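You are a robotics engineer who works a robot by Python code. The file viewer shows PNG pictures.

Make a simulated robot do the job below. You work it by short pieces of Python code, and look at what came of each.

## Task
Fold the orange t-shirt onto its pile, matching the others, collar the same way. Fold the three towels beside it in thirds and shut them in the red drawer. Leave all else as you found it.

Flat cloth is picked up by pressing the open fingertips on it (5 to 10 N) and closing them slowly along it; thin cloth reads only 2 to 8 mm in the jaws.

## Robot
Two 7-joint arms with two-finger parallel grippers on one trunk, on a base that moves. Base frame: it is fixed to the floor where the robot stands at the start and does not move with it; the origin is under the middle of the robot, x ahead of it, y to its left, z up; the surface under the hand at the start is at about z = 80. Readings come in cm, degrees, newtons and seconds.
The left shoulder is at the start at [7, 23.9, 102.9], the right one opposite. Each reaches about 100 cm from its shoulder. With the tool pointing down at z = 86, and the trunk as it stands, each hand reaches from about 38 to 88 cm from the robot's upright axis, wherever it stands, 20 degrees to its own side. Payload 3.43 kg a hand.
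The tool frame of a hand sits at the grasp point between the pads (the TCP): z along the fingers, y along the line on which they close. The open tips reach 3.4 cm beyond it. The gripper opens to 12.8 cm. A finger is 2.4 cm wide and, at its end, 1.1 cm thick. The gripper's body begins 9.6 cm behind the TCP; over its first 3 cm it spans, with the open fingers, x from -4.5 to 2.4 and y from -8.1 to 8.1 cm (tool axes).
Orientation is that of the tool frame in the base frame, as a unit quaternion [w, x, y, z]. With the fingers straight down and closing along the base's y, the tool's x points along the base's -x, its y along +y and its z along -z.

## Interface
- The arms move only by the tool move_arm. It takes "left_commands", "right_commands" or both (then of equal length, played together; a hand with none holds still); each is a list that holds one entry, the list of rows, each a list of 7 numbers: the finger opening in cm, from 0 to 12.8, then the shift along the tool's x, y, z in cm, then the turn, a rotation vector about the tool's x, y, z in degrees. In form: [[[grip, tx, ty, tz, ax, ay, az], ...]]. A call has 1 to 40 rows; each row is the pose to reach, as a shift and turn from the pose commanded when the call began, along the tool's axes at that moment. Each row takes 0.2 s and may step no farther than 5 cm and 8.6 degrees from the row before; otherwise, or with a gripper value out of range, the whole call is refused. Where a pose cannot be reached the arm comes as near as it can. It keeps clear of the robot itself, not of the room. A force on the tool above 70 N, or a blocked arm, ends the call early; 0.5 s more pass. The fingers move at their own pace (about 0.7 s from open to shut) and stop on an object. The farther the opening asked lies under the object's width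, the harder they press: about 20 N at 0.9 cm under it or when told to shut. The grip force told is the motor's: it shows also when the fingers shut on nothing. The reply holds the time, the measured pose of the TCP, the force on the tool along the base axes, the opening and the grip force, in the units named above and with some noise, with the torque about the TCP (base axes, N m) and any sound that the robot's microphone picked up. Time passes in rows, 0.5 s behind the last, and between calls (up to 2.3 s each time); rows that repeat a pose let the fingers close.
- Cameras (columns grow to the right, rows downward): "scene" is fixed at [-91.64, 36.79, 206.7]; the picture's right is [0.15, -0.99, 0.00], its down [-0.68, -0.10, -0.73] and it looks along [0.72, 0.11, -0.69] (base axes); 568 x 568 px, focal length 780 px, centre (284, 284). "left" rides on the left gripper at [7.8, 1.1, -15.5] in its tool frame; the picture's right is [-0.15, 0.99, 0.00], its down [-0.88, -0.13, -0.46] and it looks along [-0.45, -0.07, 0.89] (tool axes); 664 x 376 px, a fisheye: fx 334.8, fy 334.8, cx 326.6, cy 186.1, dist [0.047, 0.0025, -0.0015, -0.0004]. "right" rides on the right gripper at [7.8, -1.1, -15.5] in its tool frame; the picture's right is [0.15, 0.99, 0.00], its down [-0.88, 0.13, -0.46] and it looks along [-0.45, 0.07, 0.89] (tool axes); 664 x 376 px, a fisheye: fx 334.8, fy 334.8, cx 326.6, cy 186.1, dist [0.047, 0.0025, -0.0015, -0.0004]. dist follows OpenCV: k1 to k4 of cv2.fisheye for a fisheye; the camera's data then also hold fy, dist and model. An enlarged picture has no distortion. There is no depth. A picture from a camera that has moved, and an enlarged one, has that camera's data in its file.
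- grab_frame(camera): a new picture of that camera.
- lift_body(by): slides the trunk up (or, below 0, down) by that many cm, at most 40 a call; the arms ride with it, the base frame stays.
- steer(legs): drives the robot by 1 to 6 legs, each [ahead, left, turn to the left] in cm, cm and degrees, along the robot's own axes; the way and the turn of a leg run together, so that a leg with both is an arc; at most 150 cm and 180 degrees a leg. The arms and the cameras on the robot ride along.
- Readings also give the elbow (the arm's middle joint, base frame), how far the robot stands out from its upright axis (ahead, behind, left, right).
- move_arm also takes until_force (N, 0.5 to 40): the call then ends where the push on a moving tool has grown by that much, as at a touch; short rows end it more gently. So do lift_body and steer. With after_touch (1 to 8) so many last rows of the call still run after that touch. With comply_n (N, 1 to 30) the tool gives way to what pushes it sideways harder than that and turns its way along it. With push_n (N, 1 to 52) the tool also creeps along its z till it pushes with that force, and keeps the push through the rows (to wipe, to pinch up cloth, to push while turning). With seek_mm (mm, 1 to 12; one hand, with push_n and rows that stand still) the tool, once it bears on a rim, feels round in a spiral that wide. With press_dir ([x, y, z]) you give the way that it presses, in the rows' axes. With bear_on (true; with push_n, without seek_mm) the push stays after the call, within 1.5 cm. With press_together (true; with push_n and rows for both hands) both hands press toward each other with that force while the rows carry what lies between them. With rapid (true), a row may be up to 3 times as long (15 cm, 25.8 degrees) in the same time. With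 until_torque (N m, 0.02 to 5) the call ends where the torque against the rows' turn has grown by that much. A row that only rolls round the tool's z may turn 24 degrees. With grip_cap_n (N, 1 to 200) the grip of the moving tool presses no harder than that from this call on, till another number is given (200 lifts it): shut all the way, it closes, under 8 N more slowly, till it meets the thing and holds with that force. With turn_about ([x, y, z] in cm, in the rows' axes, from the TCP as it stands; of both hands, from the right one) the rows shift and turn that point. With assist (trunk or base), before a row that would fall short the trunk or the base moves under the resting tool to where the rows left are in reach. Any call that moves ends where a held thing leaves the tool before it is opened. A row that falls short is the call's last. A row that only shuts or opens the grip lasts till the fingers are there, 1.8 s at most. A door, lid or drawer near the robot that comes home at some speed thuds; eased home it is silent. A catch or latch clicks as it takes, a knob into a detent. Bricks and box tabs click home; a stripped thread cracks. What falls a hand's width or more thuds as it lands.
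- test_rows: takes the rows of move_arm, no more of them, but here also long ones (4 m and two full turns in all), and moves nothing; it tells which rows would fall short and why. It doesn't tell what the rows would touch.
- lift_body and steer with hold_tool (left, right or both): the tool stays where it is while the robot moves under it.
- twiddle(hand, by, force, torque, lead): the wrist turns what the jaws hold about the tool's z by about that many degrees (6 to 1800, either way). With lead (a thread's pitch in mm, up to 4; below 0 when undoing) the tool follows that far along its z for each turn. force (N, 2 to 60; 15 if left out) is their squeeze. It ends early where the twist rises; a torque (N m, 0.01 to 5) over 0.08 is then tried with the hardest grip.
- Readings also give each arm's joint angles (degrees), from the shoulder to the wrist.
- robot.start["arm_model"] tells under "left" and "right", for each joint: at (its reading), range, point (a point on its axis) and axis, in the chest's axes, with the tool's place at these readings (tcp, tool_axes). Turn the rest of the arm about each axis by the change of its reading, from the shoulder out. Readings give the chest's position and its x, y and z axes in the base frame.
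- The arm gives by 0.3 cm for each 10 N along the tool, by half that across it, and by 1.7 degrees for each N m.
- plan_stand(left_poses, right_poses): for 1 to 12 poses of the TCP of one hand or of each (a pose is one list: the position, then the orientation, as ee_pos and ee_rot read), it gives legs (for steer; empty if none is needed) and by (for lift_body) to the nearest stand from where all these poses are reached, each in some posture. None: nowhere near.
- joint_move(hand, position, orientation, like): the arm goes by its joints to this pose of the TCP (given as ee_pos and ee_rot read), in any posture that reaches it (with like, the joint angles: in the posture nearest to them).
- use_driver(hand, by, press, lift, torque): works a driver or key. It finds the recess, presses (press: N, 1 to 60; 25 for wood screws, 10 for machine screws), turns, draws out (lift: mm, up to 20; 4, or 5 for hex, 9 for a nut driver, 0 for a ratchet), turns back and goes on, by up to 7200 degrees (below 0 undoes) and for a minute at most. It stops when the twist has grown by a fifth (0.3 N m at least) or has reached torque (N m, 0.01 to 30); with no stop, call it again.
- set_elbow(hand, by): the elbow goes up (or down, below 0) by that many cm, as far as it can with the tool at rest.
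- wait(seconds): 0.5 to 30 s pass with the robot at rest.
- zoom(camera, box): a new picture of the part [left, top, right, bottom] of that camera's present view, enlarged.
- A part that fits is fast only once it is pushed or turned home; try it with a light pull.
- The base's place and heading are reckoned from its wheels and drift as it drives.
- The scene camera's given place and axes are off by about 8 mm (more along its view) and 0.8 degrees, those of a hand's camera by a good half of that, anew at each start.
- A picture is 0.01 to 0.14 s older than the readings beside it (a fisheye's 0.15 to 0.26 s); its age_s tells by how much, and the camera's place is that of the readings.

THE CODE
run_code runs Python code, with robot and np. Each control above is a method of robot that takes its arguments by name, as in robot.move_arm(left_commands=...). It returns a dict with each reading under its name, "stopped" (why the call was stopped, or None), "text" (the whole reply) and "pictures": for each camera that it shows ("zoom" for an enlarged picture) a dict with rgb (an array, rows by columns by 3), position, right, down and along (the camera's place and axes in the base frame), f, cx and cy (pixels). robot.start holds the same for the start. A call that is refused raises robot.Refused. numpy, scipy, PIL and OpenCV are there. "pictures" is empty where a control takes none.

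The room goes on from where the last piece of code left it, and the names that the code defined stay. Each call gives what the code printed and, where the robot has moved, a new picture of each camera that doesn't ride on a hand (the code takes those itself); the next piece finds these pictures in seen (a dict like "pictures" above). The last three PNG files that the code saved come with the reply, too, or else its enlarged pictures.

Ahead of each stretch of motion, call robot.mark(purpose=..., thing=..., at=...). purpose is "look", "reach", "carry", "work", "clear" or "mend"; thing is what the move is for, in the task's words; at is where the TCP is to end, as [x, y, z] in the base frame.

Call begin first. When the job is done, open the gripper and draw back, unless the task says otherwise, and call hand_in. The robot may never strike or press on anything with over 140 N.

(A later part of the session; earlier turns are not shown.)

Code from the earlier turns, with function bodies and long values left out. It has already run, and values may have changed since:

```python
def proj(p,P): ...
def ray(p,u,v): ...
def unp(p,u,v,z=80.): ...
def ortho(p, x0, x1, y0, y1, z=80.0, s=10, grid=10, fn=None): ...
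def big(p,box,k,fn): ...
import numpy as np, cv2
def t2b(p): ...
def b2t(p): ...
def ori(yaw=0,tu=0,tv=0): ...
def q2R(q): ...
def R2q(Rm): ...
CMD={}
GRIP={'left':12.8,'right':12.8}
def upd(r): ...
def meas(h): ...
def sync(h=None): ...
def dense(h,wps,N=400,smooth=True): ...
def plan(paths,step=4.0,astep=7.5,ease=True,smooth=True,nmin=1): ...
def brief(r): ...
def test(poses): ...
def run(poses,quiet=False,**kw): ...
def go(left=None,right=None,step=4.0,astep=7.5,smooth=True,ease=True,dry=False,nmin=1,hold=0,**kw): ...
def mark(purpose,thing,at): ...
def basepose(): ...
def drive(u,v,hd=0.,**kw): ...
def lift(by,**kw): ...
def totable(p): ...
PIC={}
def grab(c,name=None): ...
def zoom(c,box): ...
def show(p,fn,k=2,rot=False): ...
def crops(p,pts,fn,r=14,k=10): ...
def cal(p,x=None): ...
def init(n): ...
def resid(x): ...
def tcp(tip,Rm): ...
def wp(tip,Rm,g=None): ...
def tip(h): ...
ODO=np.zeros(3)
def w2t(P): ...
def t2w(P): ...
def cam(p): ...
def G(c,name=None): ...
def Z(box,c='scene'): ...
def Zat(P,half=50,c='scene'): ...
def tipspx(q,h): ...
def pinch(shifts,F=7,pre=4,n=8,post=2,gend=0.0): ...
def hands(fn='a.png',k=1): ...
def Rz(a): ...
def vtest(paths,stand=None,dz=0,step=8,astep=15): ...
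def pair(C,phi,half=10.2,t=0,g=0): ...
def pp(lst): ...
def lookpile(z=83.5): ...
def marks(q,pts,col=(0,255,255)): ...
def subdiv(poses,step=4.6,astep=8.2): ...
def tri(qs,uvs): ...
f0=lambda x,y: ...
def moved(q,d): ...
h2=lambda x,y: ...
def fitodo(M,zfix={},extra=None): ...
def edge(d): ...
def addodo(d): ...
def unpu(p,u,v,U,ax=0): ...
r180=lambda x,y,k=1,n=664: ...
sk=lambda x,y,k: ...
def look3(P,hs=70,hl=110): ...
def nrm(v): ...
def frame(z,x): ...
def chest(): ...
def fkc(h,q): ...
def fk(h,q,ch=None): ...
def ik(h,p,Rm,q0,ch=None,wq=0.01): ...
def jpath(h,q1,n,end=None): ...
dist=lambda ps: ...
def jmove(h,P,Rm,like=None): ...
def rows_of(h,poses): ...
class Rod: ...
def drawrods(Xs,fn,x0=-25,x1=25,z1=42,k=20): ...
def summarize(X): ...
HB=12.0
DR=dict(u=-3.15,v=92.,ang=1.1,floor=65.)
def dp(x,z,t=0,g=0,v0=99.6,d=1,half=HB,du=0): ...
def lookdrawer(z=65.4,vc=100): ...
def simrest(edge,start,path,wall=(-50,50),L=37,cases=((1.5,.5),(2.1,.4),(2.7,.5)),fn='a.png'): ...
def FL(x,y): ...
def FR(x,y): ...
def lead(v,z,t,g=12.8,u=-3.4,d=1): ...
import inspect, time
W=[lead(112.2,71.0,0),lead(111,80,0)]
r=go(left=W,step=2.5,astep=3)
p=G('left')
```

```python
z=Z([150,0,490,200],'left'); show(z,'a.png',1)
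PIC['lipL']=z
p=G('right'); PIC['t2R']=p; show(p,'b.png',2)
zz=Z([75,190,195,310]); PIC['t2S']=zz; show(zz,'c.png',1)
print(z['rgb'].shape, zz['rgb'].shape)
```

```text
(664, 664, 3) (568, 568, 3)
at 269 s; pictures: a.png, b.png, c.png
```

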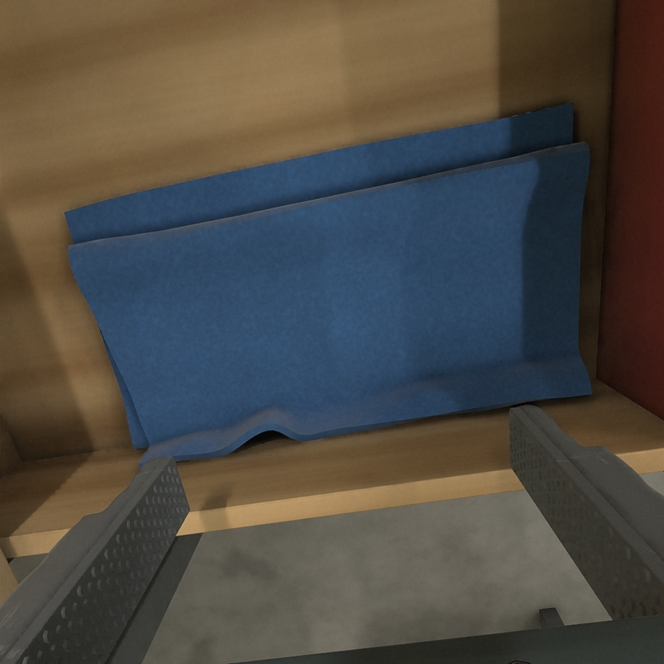

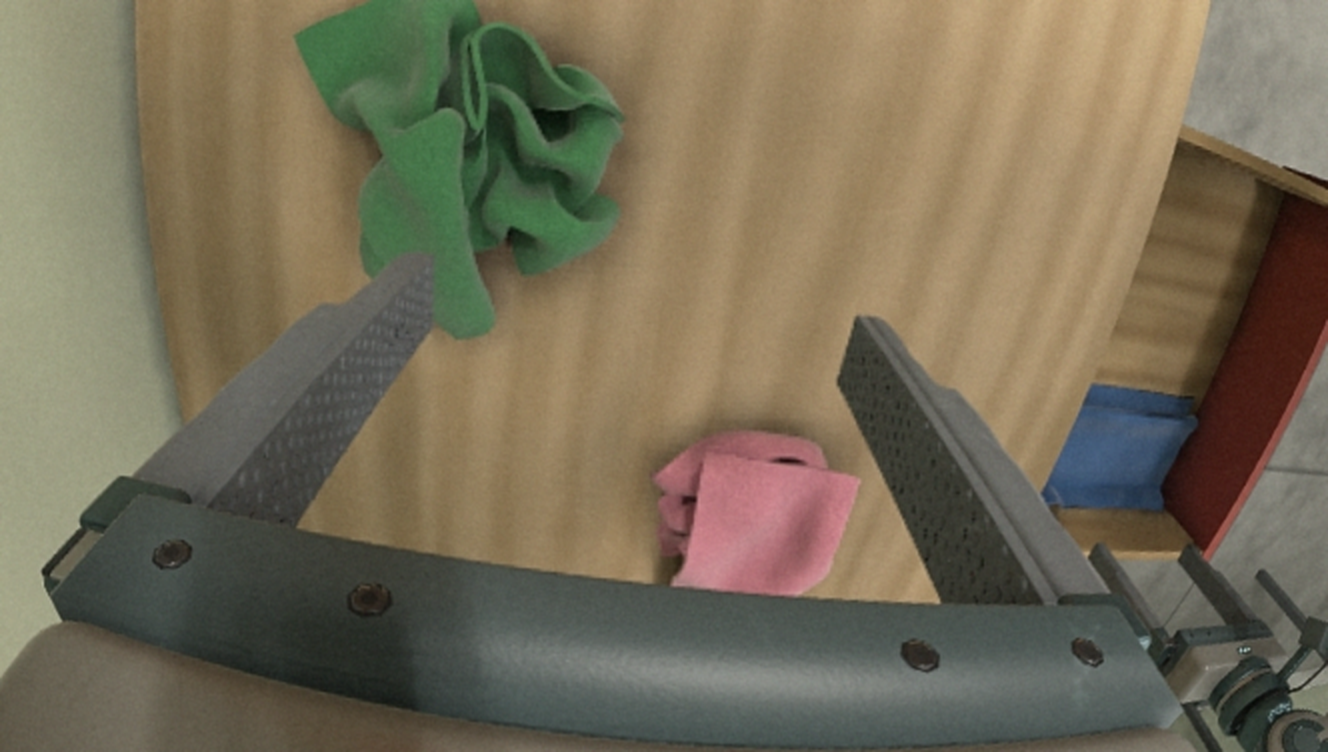

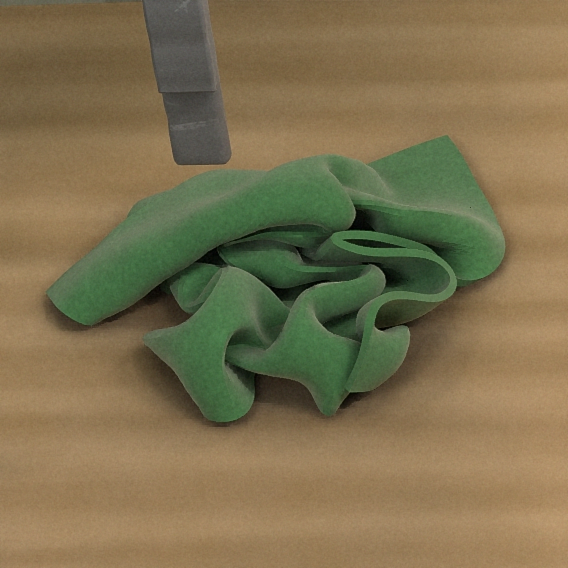

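```python
z=Z([135,0,325,190],'right'); PIC['t2Rz']=z; show(z,'a.png',1.6)
z2=Z([80,205,190,295]); PIC['t2Sz']=z2; show(z2,'b.png',1.8)
pk=Z([0,270,80,350]); PIC['t3Sz']=pk; show(pk,'c.png',1.5)
```

```text
at 269 s; pictures: a.png, b.png, c.png
```

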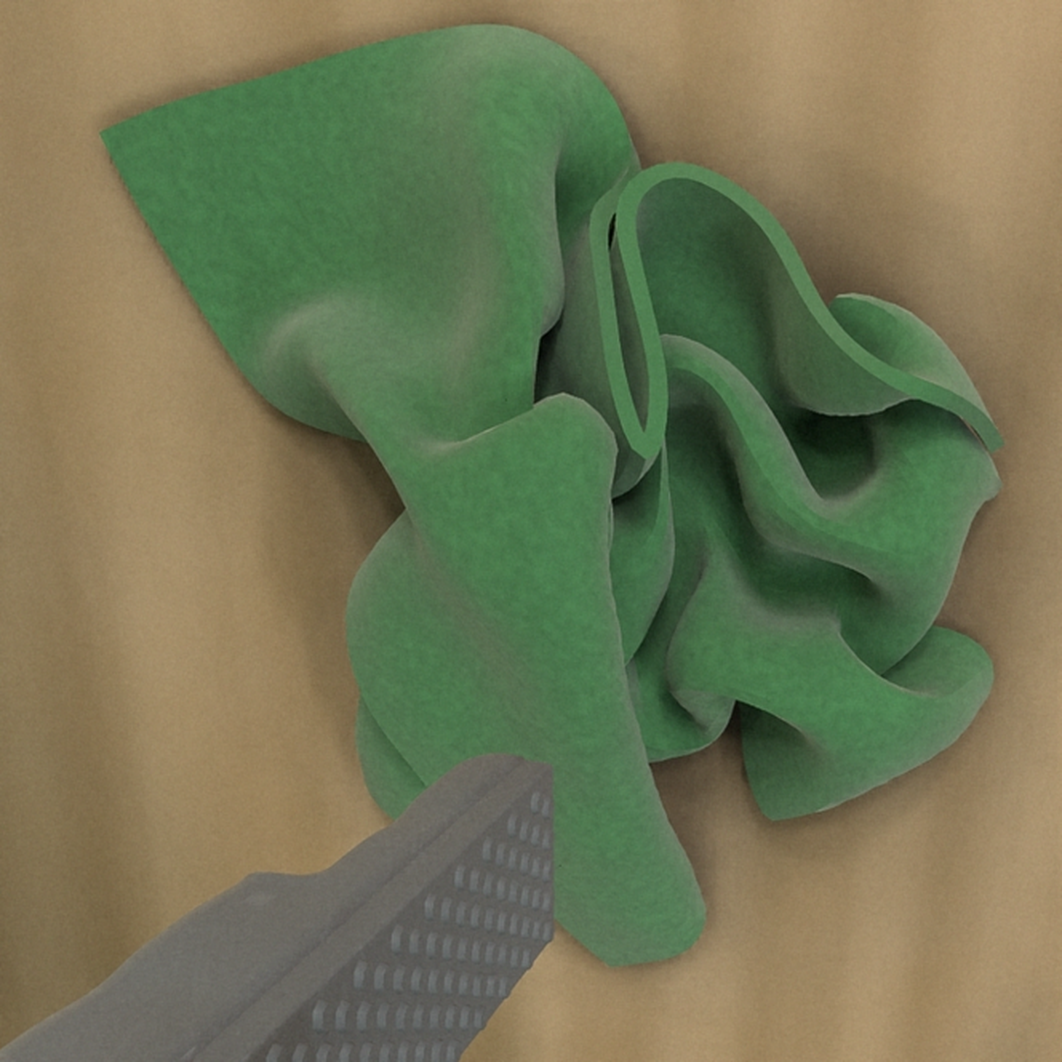

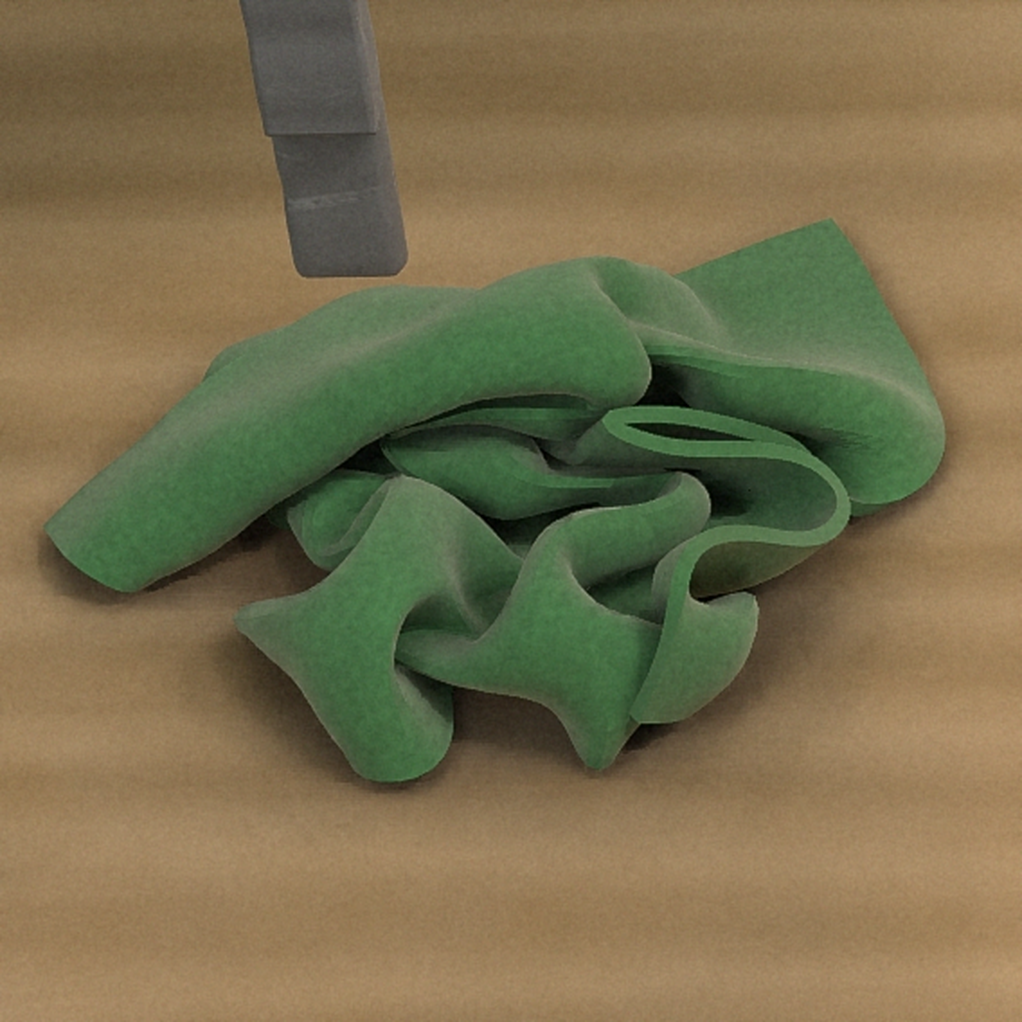

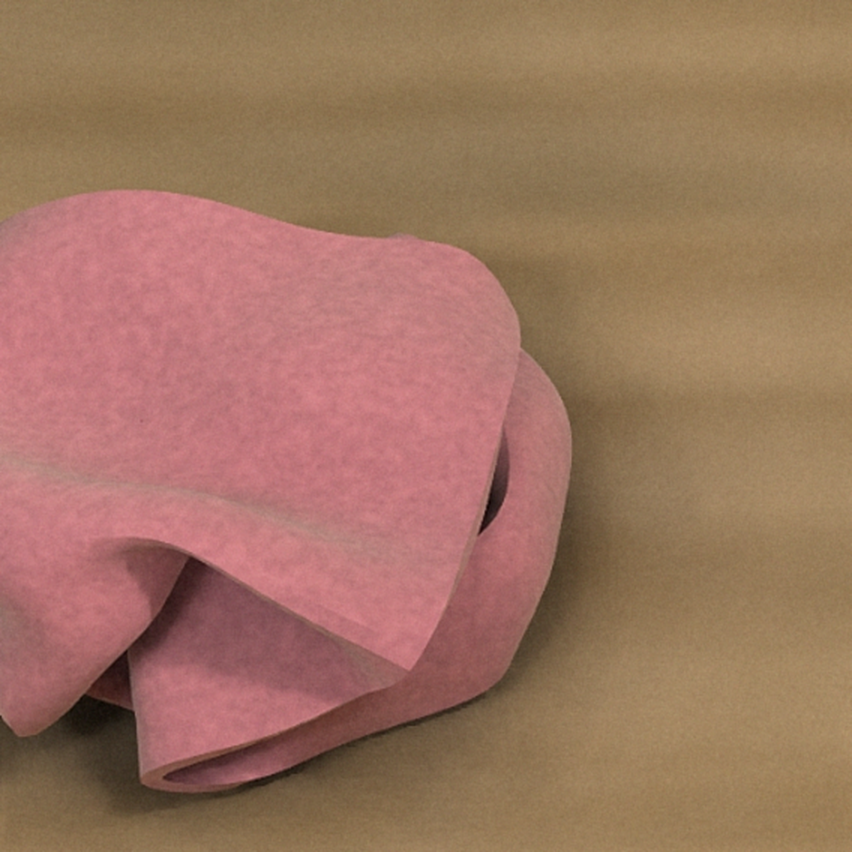

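```python
print(r['text'][:2500])
print(robot.start['text'][:1500])
import dis
print(DR, HB, ODO)
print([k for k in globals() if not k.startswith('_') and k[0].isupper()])
```

```text
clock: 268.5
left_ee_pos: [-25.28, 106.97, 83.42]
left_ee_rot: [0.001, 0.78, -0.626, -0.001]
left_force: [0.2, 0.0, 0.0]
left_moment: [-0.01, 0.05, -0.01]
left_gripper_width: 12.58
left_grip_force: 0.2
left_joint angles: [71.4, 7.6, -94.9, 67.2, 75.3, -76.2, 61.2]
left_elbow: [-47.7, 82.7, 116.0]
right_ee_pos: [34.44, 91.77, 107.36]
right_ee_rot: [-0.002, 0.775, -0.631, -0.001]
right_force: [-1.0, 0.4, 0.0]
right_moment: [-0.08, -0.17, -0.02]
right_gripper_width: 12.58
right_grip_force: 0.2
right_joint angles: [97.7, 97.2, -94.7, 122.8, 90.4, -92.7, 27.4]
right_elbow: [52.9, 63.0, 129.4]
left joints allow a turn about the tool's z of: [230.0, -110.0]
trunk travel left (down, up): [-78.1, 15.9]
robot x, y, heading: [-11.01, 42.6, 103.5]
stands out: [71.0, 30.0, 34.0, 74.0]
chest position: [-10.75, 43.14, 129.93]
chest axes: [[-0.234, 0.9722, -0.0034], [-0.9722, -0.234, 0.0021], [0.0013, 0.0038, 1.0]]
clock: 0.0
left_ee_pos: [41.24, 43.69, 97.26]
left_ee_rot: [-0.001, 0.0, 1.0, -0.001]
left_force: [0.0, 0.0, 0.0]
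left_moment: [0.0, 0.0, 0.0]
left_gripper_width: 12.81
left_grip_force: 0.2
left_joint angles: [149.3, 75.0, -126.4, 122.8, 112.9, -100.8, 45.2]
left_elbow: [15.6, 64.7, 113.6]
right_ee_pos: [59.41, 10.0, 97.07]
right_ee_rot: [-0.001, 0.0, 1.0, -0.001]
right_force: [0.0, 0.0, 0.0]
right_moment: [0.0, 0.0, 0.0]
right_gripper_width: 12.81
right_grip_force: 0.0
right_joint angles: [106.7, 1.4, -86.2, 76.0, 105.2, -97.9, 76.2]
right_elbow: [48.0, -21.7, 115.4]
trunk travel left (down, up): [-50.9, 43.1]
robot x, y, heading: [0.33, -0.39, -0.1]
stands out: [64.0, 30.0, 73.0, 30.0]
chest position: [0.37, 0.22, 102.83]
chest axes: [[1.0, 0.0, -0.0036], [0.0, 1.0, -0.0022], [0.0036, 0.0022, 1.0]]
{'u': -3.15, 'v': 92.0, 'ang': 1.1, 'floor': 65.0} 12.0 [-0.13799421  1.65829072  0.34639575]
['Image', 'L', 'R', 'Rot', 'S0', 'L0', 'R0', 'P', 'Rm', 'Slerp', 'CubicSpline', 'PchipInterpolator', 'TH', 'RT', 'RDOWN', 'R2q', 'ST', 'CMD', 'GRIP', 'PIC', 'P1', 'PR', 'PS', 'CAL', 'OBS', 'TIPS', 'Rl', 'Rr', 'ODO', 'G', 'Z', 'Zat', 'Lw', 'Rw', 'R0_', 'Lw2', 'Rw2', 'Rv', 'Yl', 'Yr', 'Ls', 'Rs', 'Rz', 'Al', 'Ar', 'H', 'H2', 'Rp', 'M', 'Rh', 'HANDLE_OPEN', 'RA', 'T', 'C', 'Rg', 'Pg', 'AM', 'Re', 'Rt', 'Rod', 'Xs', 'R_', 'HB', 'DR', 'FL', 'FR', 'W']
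at 269 s; pictures: none, as the robot has not moved
```

```python
zR=PIC['t2Rz']; zS=PIC['t2Sz']
def s_(x,y,k): return ((x+0.5)/k-0.5,(y+0.5)/k-0.5)
pts={'A':((100,131),(832,218)),'B':((610,966),(44,528)),'C':((1000,445),(640,722)),'tipD':((773,820),(235,617)),'loop':((645,455),(603,420)),'tipE':((998,490),(598,770)),'flaptop':((560,395),(648,375))}
for k,(a,b) in pts.items():
    print(k, tri([zR,zS],[s_(*a,1.6),s_(*b,1.8)]))
print('A hand', unp(zR,*s_(100,131,1.6),80.45), 'scene', unp(zS,*s_(832,218,1.8),80.45))
for q in [(255,390),(490,25),(360,440),(405,515),(345,620),(420,785),(555,920),(610,966),(690,950),(705,910)]:
    print(q,[np.round(unp(zR,*s_(*q,1.6),z),1) for z in (80.45,82,84)])
```

```text
A (array([75.68121895, 76.17444053, 81.17355585]), np.float64(0.12617791270693554))
B (array([63.71175925, 96.08130678, 80.92191974]), np.float64(0.012661880708456323))
C (array([54.11533465, 79.67644642, 82.16460024]), np.float64(0.08336084050438597))
tipD (array([59.08116361, 90.45464673, 81.70930359]), np.float64(0.014101286064030926))
loop (array([61.88569509, 80.77399146, 85.67907925]), np.float64(0.028143525566517825))
tipE (array([54.06569301, 80.92508486, 80.59707191]), np.float64(0.0968459405496089))
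flaptop (array([63.81894835, 79.79864694, 85.54813419]), np.float64(0.049831433986067715))
A hand [76.05079541 76.31413813 80.45      ] scene [76.63286386 76.17111916 80.45      ]
(255, 390) [array([72.9, 81.5, 80.4]), array([72.2, 81.3, 82. ]), array([71.2, 81. , 84. ])]
(490, 25) [array([66.9, 72.8, 80.4]), array([66.4, 72.9, 82. ]), array([65.7, 73. , 84. ])]
(360, 440) [array([70.4, 82.3, 80.4]), array([69.7, 82.1, 82. ]), array([68.9, 81.7, 84. ])]
(405, 515) [array([69.3, 84. , 80.4]), array([68.7, 83.7, 82. ]), array([67.9, 83.3, 84. ])]
(345, 620) [array([71.1, 87. , 80.4]), array([70.4, 86.6, 82. ]), array([69.5, 86. , 84. ])]
(420, 785) [array([69.3, 91.4, 80.4]), array([68.6, 90.8, 82. ]), array([67.9, 90.1, 84. ])]
(555, 920) [array([65.5, 95. , 80.4]), array([65. , 94.3, 82. ]), array([64.4, 93.4, 84. ])]
(610, 966) [array([63.8, 96.3, 80.4]), array([63.4, 95.5, 82. ]), array([62.9, 94.5, 84. ])]
(690, 950) [array([61.5, 95.4, 80.4]), array([61.2, 94.7, 82. ]), array([60.7, 93.7, 84. ])]
(705, 910) [array([61.1, 94. , 80.4]), array([60.8, 93.3, 82. ]), array([60.4, 92.4, 84. ])]
at 269 s; pictures: none, as the robot has not moved
```

```python
zb=Z([150,380,450,568]); show(zb,'a.png',1.5)
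p=G('scene')
print(basepose())
for q in [(200,562),(262,512),(330,508),(182,505),(182,560)]:
    print(q,[np.round(unp(p,*q,z),1) for z in (0,15,25,35)])
import PIL.Image as I
I.fromarray(robot.start['pictures']['scene']['rgb']).resize((1000,1000)).save('b.png')
```

```text
(np.float64(-2.2958969917027328), np.float64(43.93983337478068), np.float64(92.0))
(200, 562) [array([23.4, 72. ,  0. ]), array([15.7, 70.8, 15. ]), array([10.5, 70. , 25. ]), array([ 5.4, 69.2, 35. ])]
(262, 512) [array([38.2, 54.2,  0. ]), array([29.4, 54.3, 15. ]), array([23.6, 54.4, 25. ]), array([17.7, 54.4, 35. ])]
(330, 508) [array([38.6, 34. ,  0. ]), array([29.8, 35.6, 15. ]), array([23.9, 36.6, 25. ]), array([18. , 37.7, 35. ])]
(182, 505) [array([41.6, 77.9,  0. ]), array([32.6, 76.3, 15. ]), array([26.5, 75.2, 25. ]), array([20.5, 74.1, 35. ])]
(182, 560) [array([24.2, 77.1,  0. ]), array([16.5, 75.5, 15. ]), array([11.3, 74.5, 25. ]), array([ 6.1, 73.4, 35. ])]
at 269 s; pictures: a.png, b.png
```

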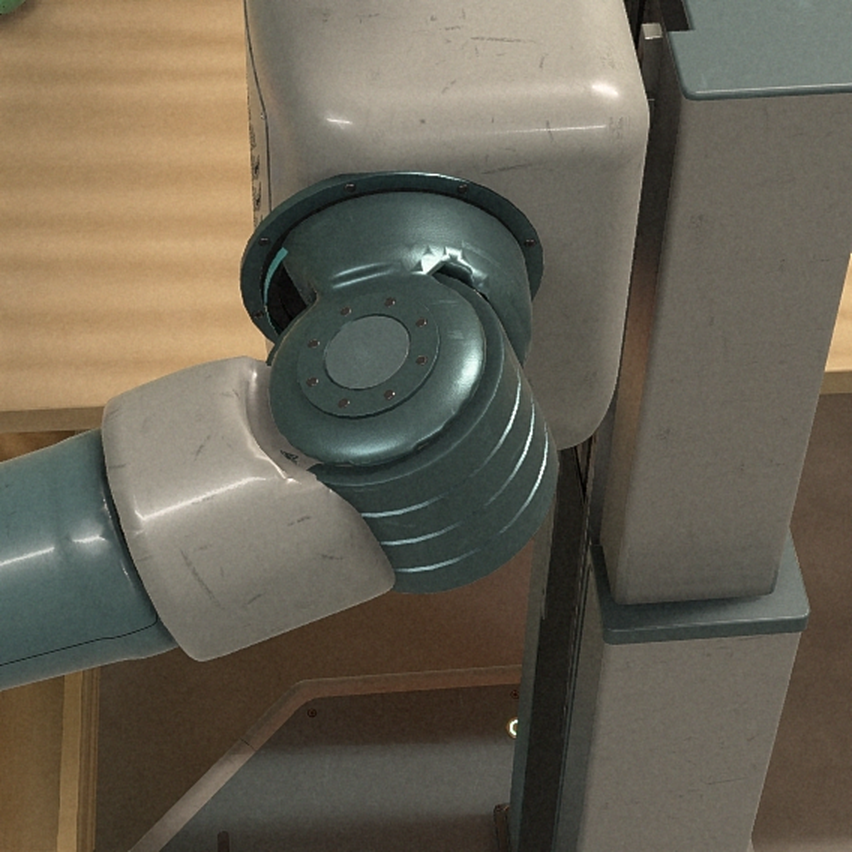

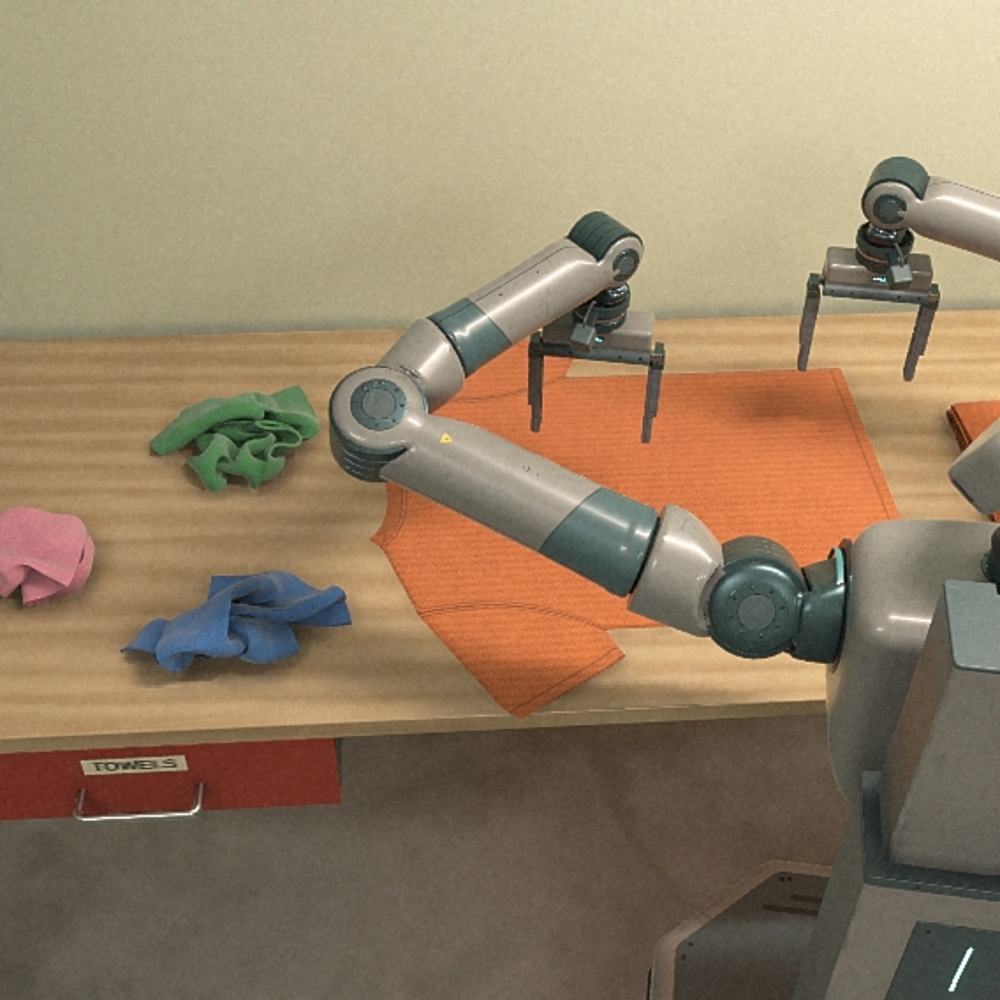

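```python
import dis
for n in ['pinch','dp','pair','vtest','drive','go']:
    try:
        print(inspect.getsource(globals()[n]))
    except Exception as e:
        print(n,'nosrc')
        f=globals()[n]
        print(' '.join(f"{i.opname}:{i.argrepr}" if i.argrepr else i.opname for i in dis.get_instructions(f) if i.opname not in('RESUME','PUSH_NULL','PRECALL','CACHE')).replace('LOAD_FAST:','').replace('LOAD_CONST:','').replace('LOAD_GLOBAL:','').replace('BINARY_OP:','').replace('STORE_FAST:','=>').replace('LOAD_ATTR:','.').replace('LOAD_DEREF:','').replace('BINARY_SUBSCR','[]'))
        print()
```

```text
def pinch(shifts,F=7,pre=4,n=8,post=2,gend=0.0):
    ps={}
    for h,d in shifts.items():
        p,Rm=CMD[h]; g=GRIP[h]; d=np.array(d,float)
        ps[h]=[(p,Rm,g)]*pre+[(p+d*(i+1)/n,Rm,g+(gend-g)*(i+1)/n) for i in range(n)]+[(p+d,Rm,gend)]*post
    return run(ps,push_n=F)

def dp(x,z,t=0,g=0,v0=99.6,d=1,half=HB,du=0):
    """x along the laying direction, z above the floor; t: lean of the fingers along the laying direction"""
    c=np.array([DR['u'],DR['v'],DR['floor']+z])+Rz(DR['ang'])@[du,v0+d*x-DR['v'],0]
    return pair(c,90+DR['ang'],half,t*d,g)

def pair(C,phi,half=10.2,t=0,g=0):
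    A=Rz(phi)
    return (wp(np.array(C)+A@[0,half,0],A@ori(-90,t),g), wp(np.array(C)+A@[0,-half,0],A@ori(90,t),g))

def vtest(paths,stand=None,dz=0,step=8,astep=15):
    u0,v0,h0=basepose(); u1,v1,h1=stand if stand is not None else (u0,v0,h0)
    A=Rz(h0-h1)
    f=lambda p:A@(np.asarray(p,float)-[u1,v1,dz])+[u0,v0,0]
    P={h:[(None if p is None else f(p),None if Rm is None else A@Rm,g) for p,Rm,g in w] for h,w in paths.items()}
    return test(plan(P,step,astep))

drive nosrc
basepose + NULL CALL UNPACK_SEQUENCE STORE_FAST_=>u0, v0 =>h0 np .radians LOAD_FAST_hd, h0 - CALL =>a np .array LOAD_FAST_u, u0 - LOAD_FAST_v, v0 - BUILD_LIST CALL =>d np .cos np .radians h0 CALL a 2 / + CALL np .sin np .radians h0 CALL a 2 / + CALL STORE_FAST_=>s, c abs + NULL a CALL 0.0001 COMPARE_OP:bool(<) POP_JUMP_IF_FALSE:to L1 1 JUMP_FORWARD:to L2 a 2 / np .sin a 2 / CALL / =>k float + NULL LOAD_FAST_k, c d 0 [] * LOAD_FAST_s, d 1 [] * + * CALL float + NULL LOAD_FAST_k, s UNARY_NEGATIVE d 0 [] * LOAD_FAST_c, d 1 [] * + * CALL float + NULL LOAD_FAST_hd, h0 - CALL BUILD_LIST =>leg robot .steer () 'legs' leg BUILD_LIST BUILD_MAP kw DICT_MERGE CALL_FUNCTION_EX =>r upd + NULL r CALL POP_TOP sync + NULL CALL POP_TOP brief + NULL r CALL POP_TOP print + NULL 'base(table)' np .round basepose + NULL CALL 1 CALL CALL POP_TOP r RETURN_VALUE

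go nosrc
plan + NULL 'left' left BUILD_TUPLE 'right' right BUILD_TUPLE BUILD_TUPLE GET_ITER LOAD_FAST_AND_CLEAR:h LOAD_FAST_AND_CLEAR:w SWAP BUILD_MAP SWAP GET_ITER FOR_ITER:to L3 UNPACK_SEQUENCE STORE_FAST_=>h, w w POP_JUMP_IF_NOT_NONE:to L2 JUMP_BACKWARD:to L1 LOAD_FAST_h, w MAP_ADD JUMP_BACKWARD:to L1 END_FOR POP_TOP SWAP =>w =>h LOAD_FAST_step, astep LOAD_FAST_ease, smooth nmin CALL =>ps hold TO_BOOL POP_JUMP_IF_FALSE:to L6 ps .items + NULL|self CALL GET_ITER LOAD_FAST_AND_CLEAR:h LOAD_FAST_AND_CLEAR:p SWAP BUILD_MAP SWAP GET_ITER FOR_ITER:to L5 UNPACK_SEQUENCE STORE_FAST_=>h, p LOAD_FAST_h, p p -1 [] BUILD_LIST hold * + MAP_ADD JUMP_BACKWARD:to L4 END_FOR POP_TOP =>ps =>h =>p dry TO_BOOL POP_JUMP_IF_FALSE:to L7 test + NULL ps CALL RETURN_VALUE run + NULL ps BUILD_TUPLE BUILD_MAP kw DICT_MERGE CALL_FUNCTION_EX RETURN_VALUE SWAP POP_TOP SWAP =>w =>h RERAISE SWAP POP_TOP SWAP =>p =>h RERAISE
at 269 s; pictures: none, as the robot has not moved
```

```python
print(robot.start['arm_model']['left'].keys() if isinstance(robot.start['arm_model']['left'],dict) else '')
stand=(2,50,33)
def rel(w,stand):
    u0,v0,h0=basepose(); u1,v1,h1=stand; A=Rz(h0-h1)
    p,Rm,g=w
    return (A@(np.asarray(p,float)-[u1,v1,0])+[u0,v0,0],A@Rm,g)
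hl=wp([62.5,94,93],ori(-75),5.5); hr=wp([73,77,93],ori(115),5.0)
gl=wp([62.8,94,80.5],ori(-75),5.5); gr=wp([73.5,77,80.2],ori(115),5.0)
l0=CMD['left']; r0=CMD['right']
Lw=[(l0[0]+[0,1,9],l0[1]@Rz(10),11),rel(hl,stand),rel(gl,stand)]
Rw=[(r0[0]+[-6,6,0],r0[1]@Rz(-10),11),rel(hr,stand),rel(gr,stand)]
print([np.round(w[0],1) for w in Lw+Rw])
print(test(plan({'left':Lw,'right':Rw},8,15)))
```

```text
dict_keys(['at', 'range', 'point', 'axis', 'slides', 'tcp', 'tool_axes'])
[array([ -3.4, 110.8,  92.4]), array([ -8.9, 118.5,  96.4]), array([ -8.7, 118.7,  83.9]), array([ 46. ,  89. , 107.4]), array([ 11.1, 118.7,  96.4]), array([ 11.4, 119.1,  83.6])]
11 rows: every row is in reach
{'stopped': None, 'text': 'every row is in reach', 'every row is in reach': '', 'pictures': {}}
at 269 s; pictures: scene
```

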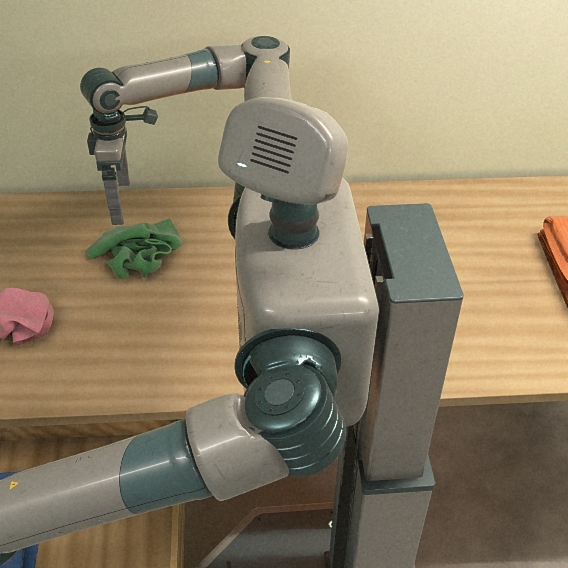

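```python
hl=wp([62.5,94,94.5],ori(-75),5.5); hr=wp([73,77,94.5],ori(115),5.0)
mark('reach','green towel',hr[0])
Lw=[(l0[0]+[-1,2,8],l0[1]@Rz(25),10),rel(hl,stand)]
Rw=[(r0[0]+[-15,15,-2],r0[1]@Rz(-30),10),rel(hr,stand)]
r=go(left=Lw,right=Rw)
PIC['pkR']=G('right'); PIC['pkL']=G('left')
r=drive(*stand)
hands()
```

```text
left: p[ -8.9 118.5  98. ] z[-0. -0. -1.] F[ 0.5 -0.1  0. ] w5.43 gf0.1 elb[-31.  93. 126.] q[ 84   9 -93  57  87 -84 -59]
right: p[ 11.1 118.7  97.9] z[ 0.  0. -1.] F[0.  0.  0.1] w4.9 gf0.0 elb[ 33.  93. 128.] q[ 87  22 -98  67  90 -80 -37]
t=273.6 stopped=None base=[-11.01, 42.61, 103.5] chestz=130.19 left joints allow a turn about the tool's z of: [110.0, -230.0] | right joints allow a turn about the tool's z of: [210.0, -130.0]
left: p[62.8 93.7 97.9] z[-0.  0. -1.] F[ 0.1 -0.2 -0.4] w5.43 gf0.1 elb[ 29. 100. 126.] q[ 84   9 -93  57  87 -84 -59]
right: p[73.3 76.5 97.9] z[ 0.  0. -1.] F[-0.1 -0.1 -0.4] w4.9 gf0.0 elb[ 62.  44. 128.] q[ 87  22 -98  67  90 -80 -37]
t=276.7 stopped=None base=[-7.93, 49.67, 44.4] chestz=130.19 
base(table) [ 2.1 50.3 32.9]
at 277 s; pictures: scene, a.png
```

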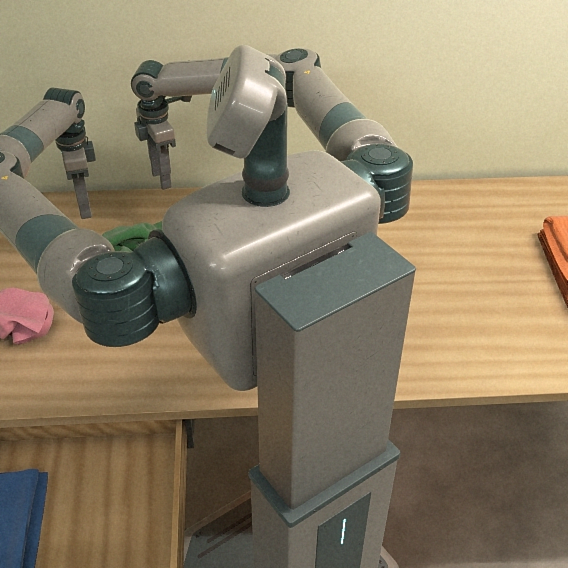

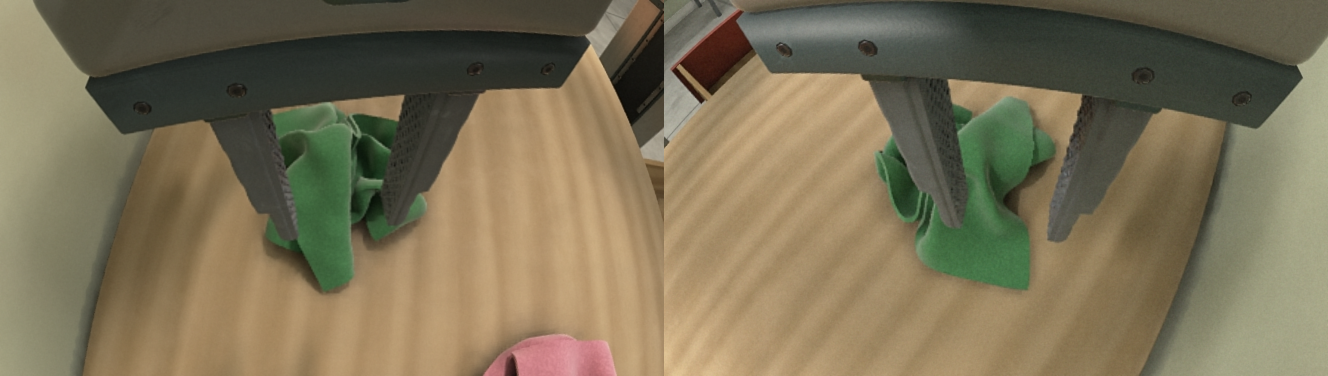

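```python
zl=Z([230,60,420,250],'left'); zr=Z([250,60,440,250],'right')
PIC['g1L']=zl; PIC['g1R']=zr
show(zl,'a.png',1.5,True); show(zr,'b.png',1.5,True)
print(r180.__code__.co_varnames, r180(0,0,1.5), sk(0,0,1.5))
```

```text
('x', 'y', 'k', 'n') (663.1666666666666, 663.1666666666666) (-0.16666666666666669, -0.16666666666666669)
at 277 s; pictures: a.png, b.png
```

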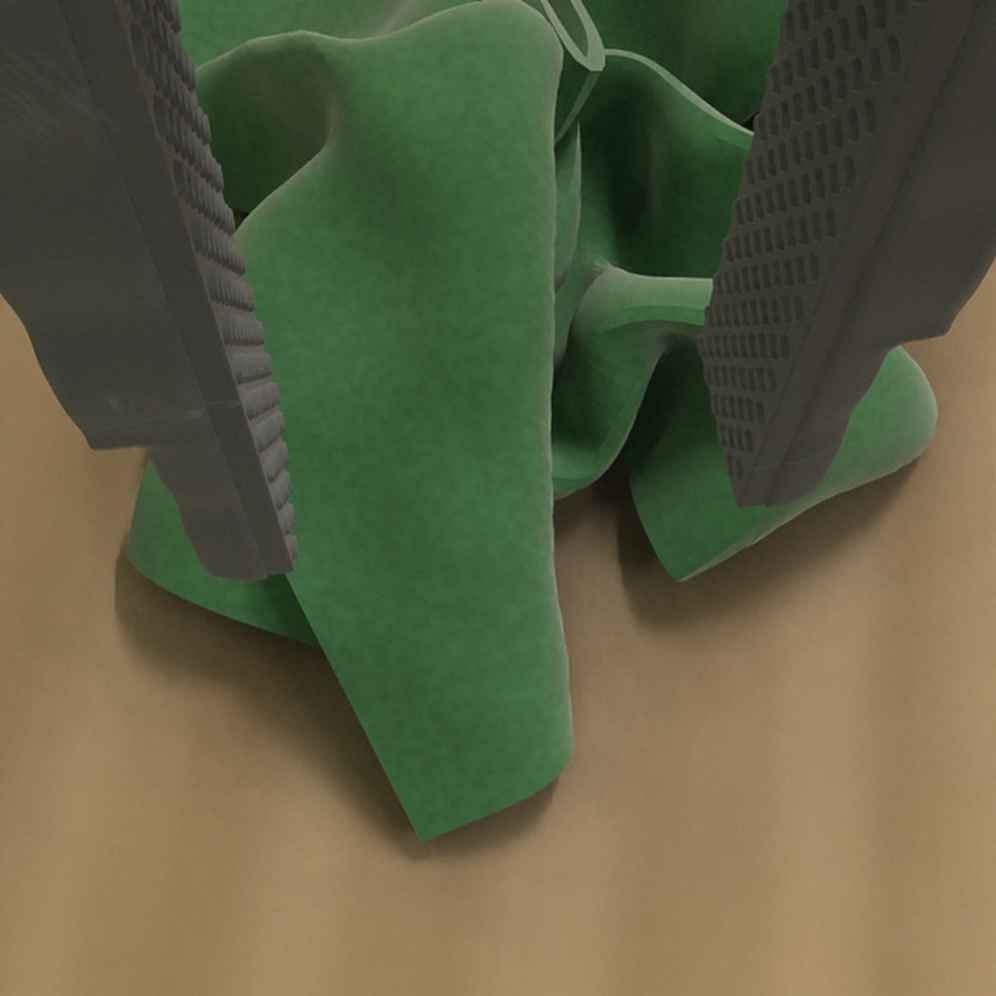

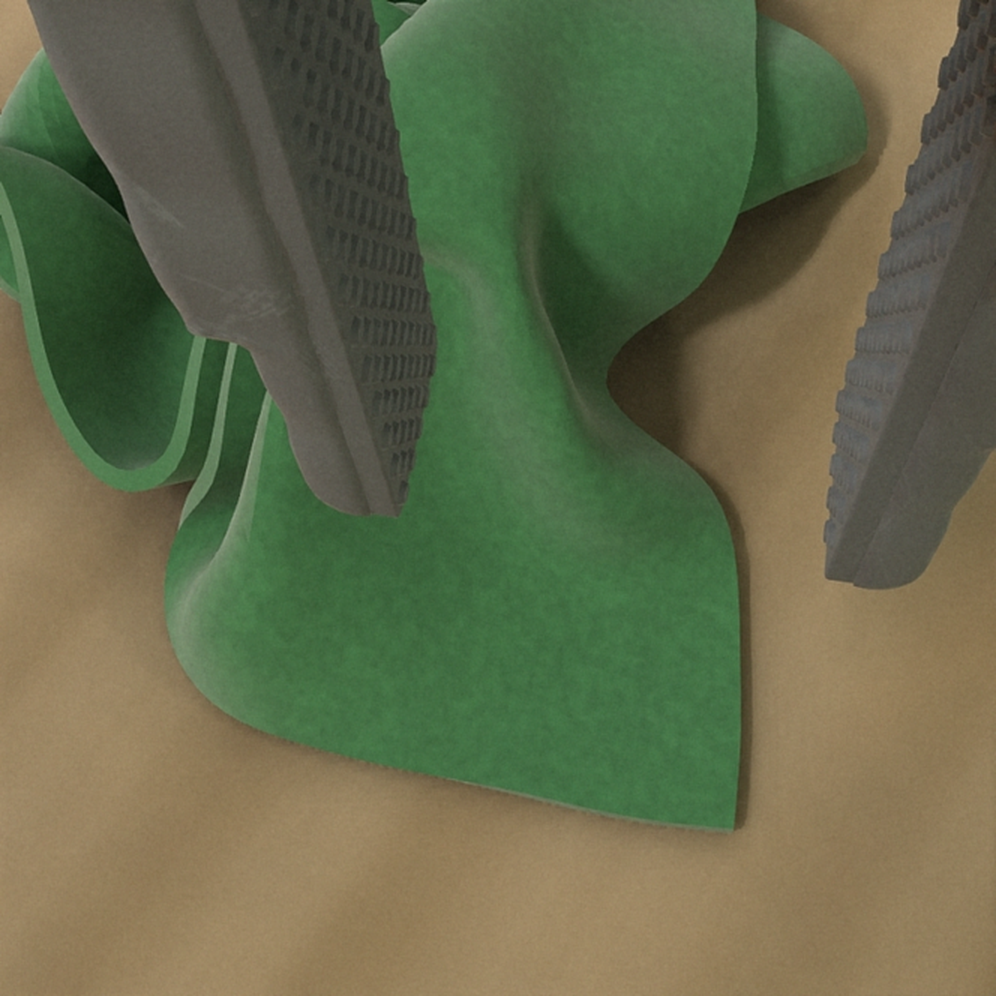

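```python
R_=lambda x,y:r180(x,y,1.5)
for q in [(735,828),(738,580),(300,745),(500,787),(610,380)]:
    print('R',q,np.round(unp(zr,*R_(*q),80.45),2))
for q in [(424,840),(355,705),(290,580),(565,765),(570,700),(553,500),(130,560),(320,645),(681,581)]:
    print('L',q,[np.round(unp(zl,*R_(*q),z),1) for z in (80.45,81,82,83,84)])
# same points in the earlier right-hand view
print('B',tri([zR,zl],[s_(610,966,1.6),R_(424,840)]))
print('A',tri([zR,zr],[s_(100,131,1.6),R_(735,828)]))
print('tipD',tri([zR,zl],[s_(773,820,1.6),R_(681,581)]))
print('loop',tri([zR,zl],[s_(645,455,1.6),R_(595,68)]))
# short edge near B in the scene zoom: intersect
for q in [(355,705),(290,580)]:
    for z in (81,82,83,84):
        P=unp(zl,*R_(*q),z); print(q,z,np.round((np.array(proj(zS,P))+0.5)*1.8), np.round((np.array(proj(zR,P))+0.5)*1.6))
print('Bproj',np.round((np.array(proj(zS,unp(zl,*R_(424,840),80.9)))+0.5)*1.8),np.round((np.array(proj(zR,unp(zl,*R_(424,840),80.9)))+0.5)*1.6))
```

```text
R (735, 828) [76.38 76.17 80.45]
R (738, 580) [73.88 80.44 80.45]
R (300, 745) [68.43 72.86 80.45]
R (500, 787) [72.17 74.34 80.45]
R (610, 380) [69.21 82.81 80.45]
L (424, 840) [array([64.2, 96. , 80.4]), array([64.2, 96.1, 81. ]), array([64.1, 96.3, 82. ]), array([64. , 96.5, 83. ]), array([64. , 96.6, 84. ])]
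L (355, 705) [array([65.9, 93.5, 80.4]), array([65.8, 93.7, 81. ]), array([65.7, 93.9, 82. ]), array([65.6, 94.2, 83. ]), array([65.5, 94.4, 84. ])]
L (290, 580) [array([67.6, 91.1, 80.4]), array([67.5, 91.2, 81. ]), array([67.4, 91.5, 82. ]), array([67.2, 91.9, 83. ]), array([67.1, 92.2, 84. ])]
L (565, 765) [array([61.6, 94.3, 80.4]), array([61.6, 94.4, 81. ]), array([61.6, 94.6, 82. ]), array([61.6, 94.9, 83. ]), array([61.6, 95.1, 84. ])]
L (570, 700) [array([61.6, 93. , 80.4]), array([61.6, 93.1, 81. ]), array([61.6, 93.4, 82. ]), array([61.6, 93.7, 83. ]), array([61.6, 93.9, 84. ])]
L (553, 500) [array([62.3, 88.7, 80.4]), array([62.3, 88.9, 81. ]), array([62.3, 89.3, 82. ]), array([62.3, 89.7, 83. ]), array([62.3, 90.1, 84. ])]
L (130, 560) [array([71.1, 91. , 80.4]), array([70.9, 91.1, 81. ]), array([70.7, 91.5, 82. ]), array([70.4, 91.8, 83. ]), array([70.1, 92.1, 84. ])]
L (320, 645) [array([66.8, 92.4, 80.4]), array([66.7, 92.5, 81. ]), array([66.6, 92.8, 82. ]), array([66.5, 93.1, 83. ]), array([66.3, 93.4, 84. ])]
L (681, 581) [array([59.4, 90.2, 80.4]), array([59.5, 90.4, 81. ]), array([59.6, 90.8, 82. ]), array([59.7, 91.1, 83. ]), array([59.7, 91.5, 84. ])]
B (array([63.9724846 , 96.13615274, 80.68774933]), np.float64(0.2079631402497156))
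A (array([76.36564911, 76.30388231, 79.86324225]), np.float64(0.025019739407897694))
tipD (array([59.33286787, 90.57440154, 81.27288944]), np.float64(0.1929786272732665))
loop (array([62.10990101, 80.83263029, 85.27654315]), np.float64(0.1279335430099349))
(355, 705) 81 [147. 472.] [537. 883.]
(355, 705) 82 [131. 446.] [529. 904.]
(355, 705) 83 [115. 420.] [522. 926.]
(355, 705) 84 [ 99. 394.] [515. 949.]
(290, 580) 81 [247. 428.] [474. 794.]
(290, 580) 82 [228. 403.] [468. 817.]
(290, 580) 83 [210. 379.] [461. 841.]
(290, 580) 84 [191. 354.] [455. 866.]
Bproj [ 46. 518.] [595. 965.]
at 277 s; pictures: none, as the robot has not moved
```

```python
gl=[wp([63.4,93.75,87],ori(-70),6.0),wp([63.5,93.75,80.85],ori(-70),6.0)]
gr=[wp([72.8,76.45,87],ori(115),4.6),wp([72.8,76.45,80.85],ori(115),4.6)]
mark('reach','green towel',gr[-1][0])
r=go(left=gl,right=gr,step=2.5)
zl=Z([230,60,420,250],'left'); zr=Z([250,60,440,250],'right')
I.fromarray(np.hstack([zl['rgb'][::-1,::-1],zr['rgb'][::-1,::-1]])).save('a.png')
```

```text
left: p[63.5 93.7 84.2] z[-0. -0. -1.] F[ 0.4 -0.3 -0.2] w5.91 gf0.1 elb[ 31.  95. 118.] q[ 74   2 -96  41  84 -74 -62]
right: p[72.8 76.4 84.2] z[ 0.  0. -1.] F[0.5 0.2 0.7] w4.6 gf0.0 elb[ 60.  47. 120.] q[  76   18 -100   58   86  -71  -41]
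t=278.6 stopped=None base=[-7.92, 49.67, 44.4] chestz=130.11 left joints allow a turn about the tool's z of: [100.0, -230.0] | right joints allow a turn about the tool's z of: [210.0, -130.0]
at 279 s; pictures: scene, a.png
```

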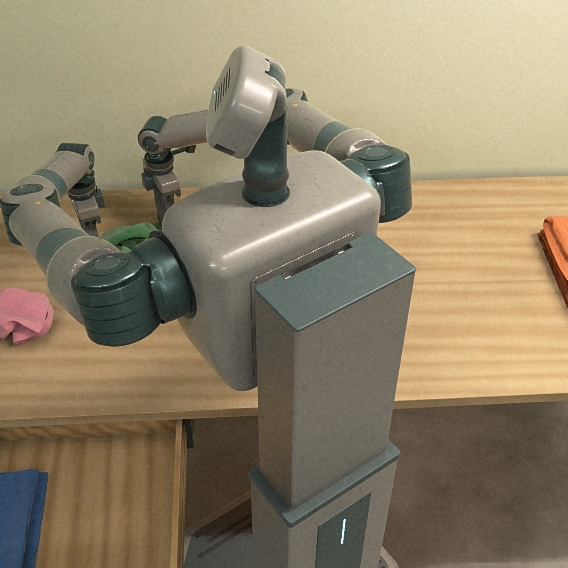

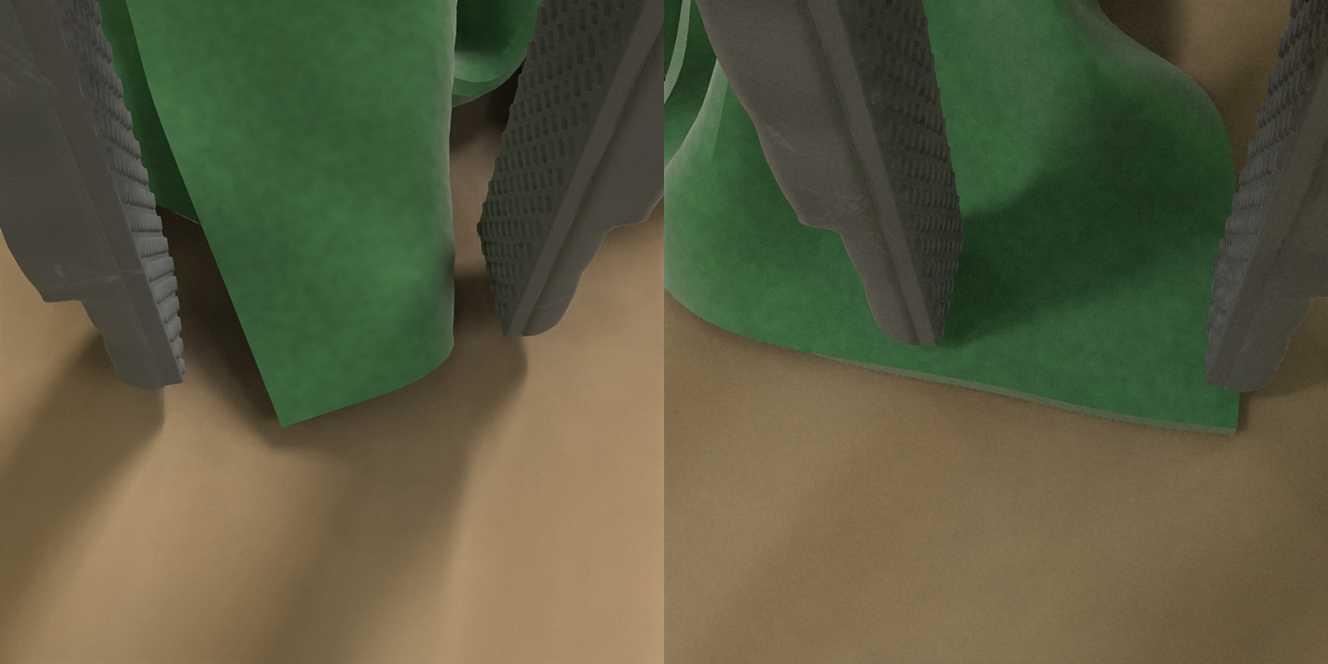

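```python
e=lambda a:np.array([np.cos(np.radians(a)),np.sin(np.radians(a)),0])
mark('work','green towel',CMD['right'][0]-1.0*e(25))
r=pinch({'right':-1.0*e(25)})
print(tip('right'),meas('right')[0])
p,Rm=CMD['left']; g=GRIP['left']; n=8
d=-2.1*e(20)+[0,0,-0.1]
mark('work','green towel',p+d)
r=run({'left':[(p+d*(i+1)/n,Rm,g*(1-(i+1)/n)) for i in range(n)]+[(p+d,Rm,0)]*2})
zl=Z([230,60,420,250],'left'); zr=Z([250,60,440,250],'right')
I.fromarray(np.hstack([zl['rgb'][::-1,::-1],zr['rgb'][::-1,::-1]])).save('a.png')
```

```text
left: p[63.5 93.7 84.2] z[-0. -0. -1.] F[ 0.1 -0.5 -0.2] w5.91 gf0.0 elb[ 31.  95. 118.] q[ 74   2 -96  41  84 -74 -62]
right: p[72.  76.2 83.8] z[ 0.    0.01 -1.  ] F[3.4 0.9 6.9] w0.85 gf4.7 elb[ 61.  46. 119.] q[  76   19 -100   60   85  -70  -39]
t=281.6 stopped=None base=[-7.92, 49.67, 44.4] chestz=130.11 right joints allow a turn about the tool's z of: [210.0, -130.0]
[71.98447077 76.20272858 80.3600884 ] [71.98257856 76.17828354 83.76      ]
left: p[61.5 93.  84.1] z[ 0. -0. -1.] F[0.6 0.1 0.2] w0.83 gf20.3 elb[ 29.  97. 118.] q[ 74   6 -96  51  82 -74 -56]
right: p[72.  76.2 83.8] z[ 0.    0.01 -1.  ] F[3.  1.1 7. ] w0.85 gf5.1 elb[ 61.  46. 119.] q[  76   19 -100   60   85  -70  -39]
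t=283.8 stopped=None base=[-7.92, 49.67, 44.4] chestz=130.11 left joints allow a turn about the tool's z of: [110.0, -230.0]
at 284 s; pictures: scene, a.png
```

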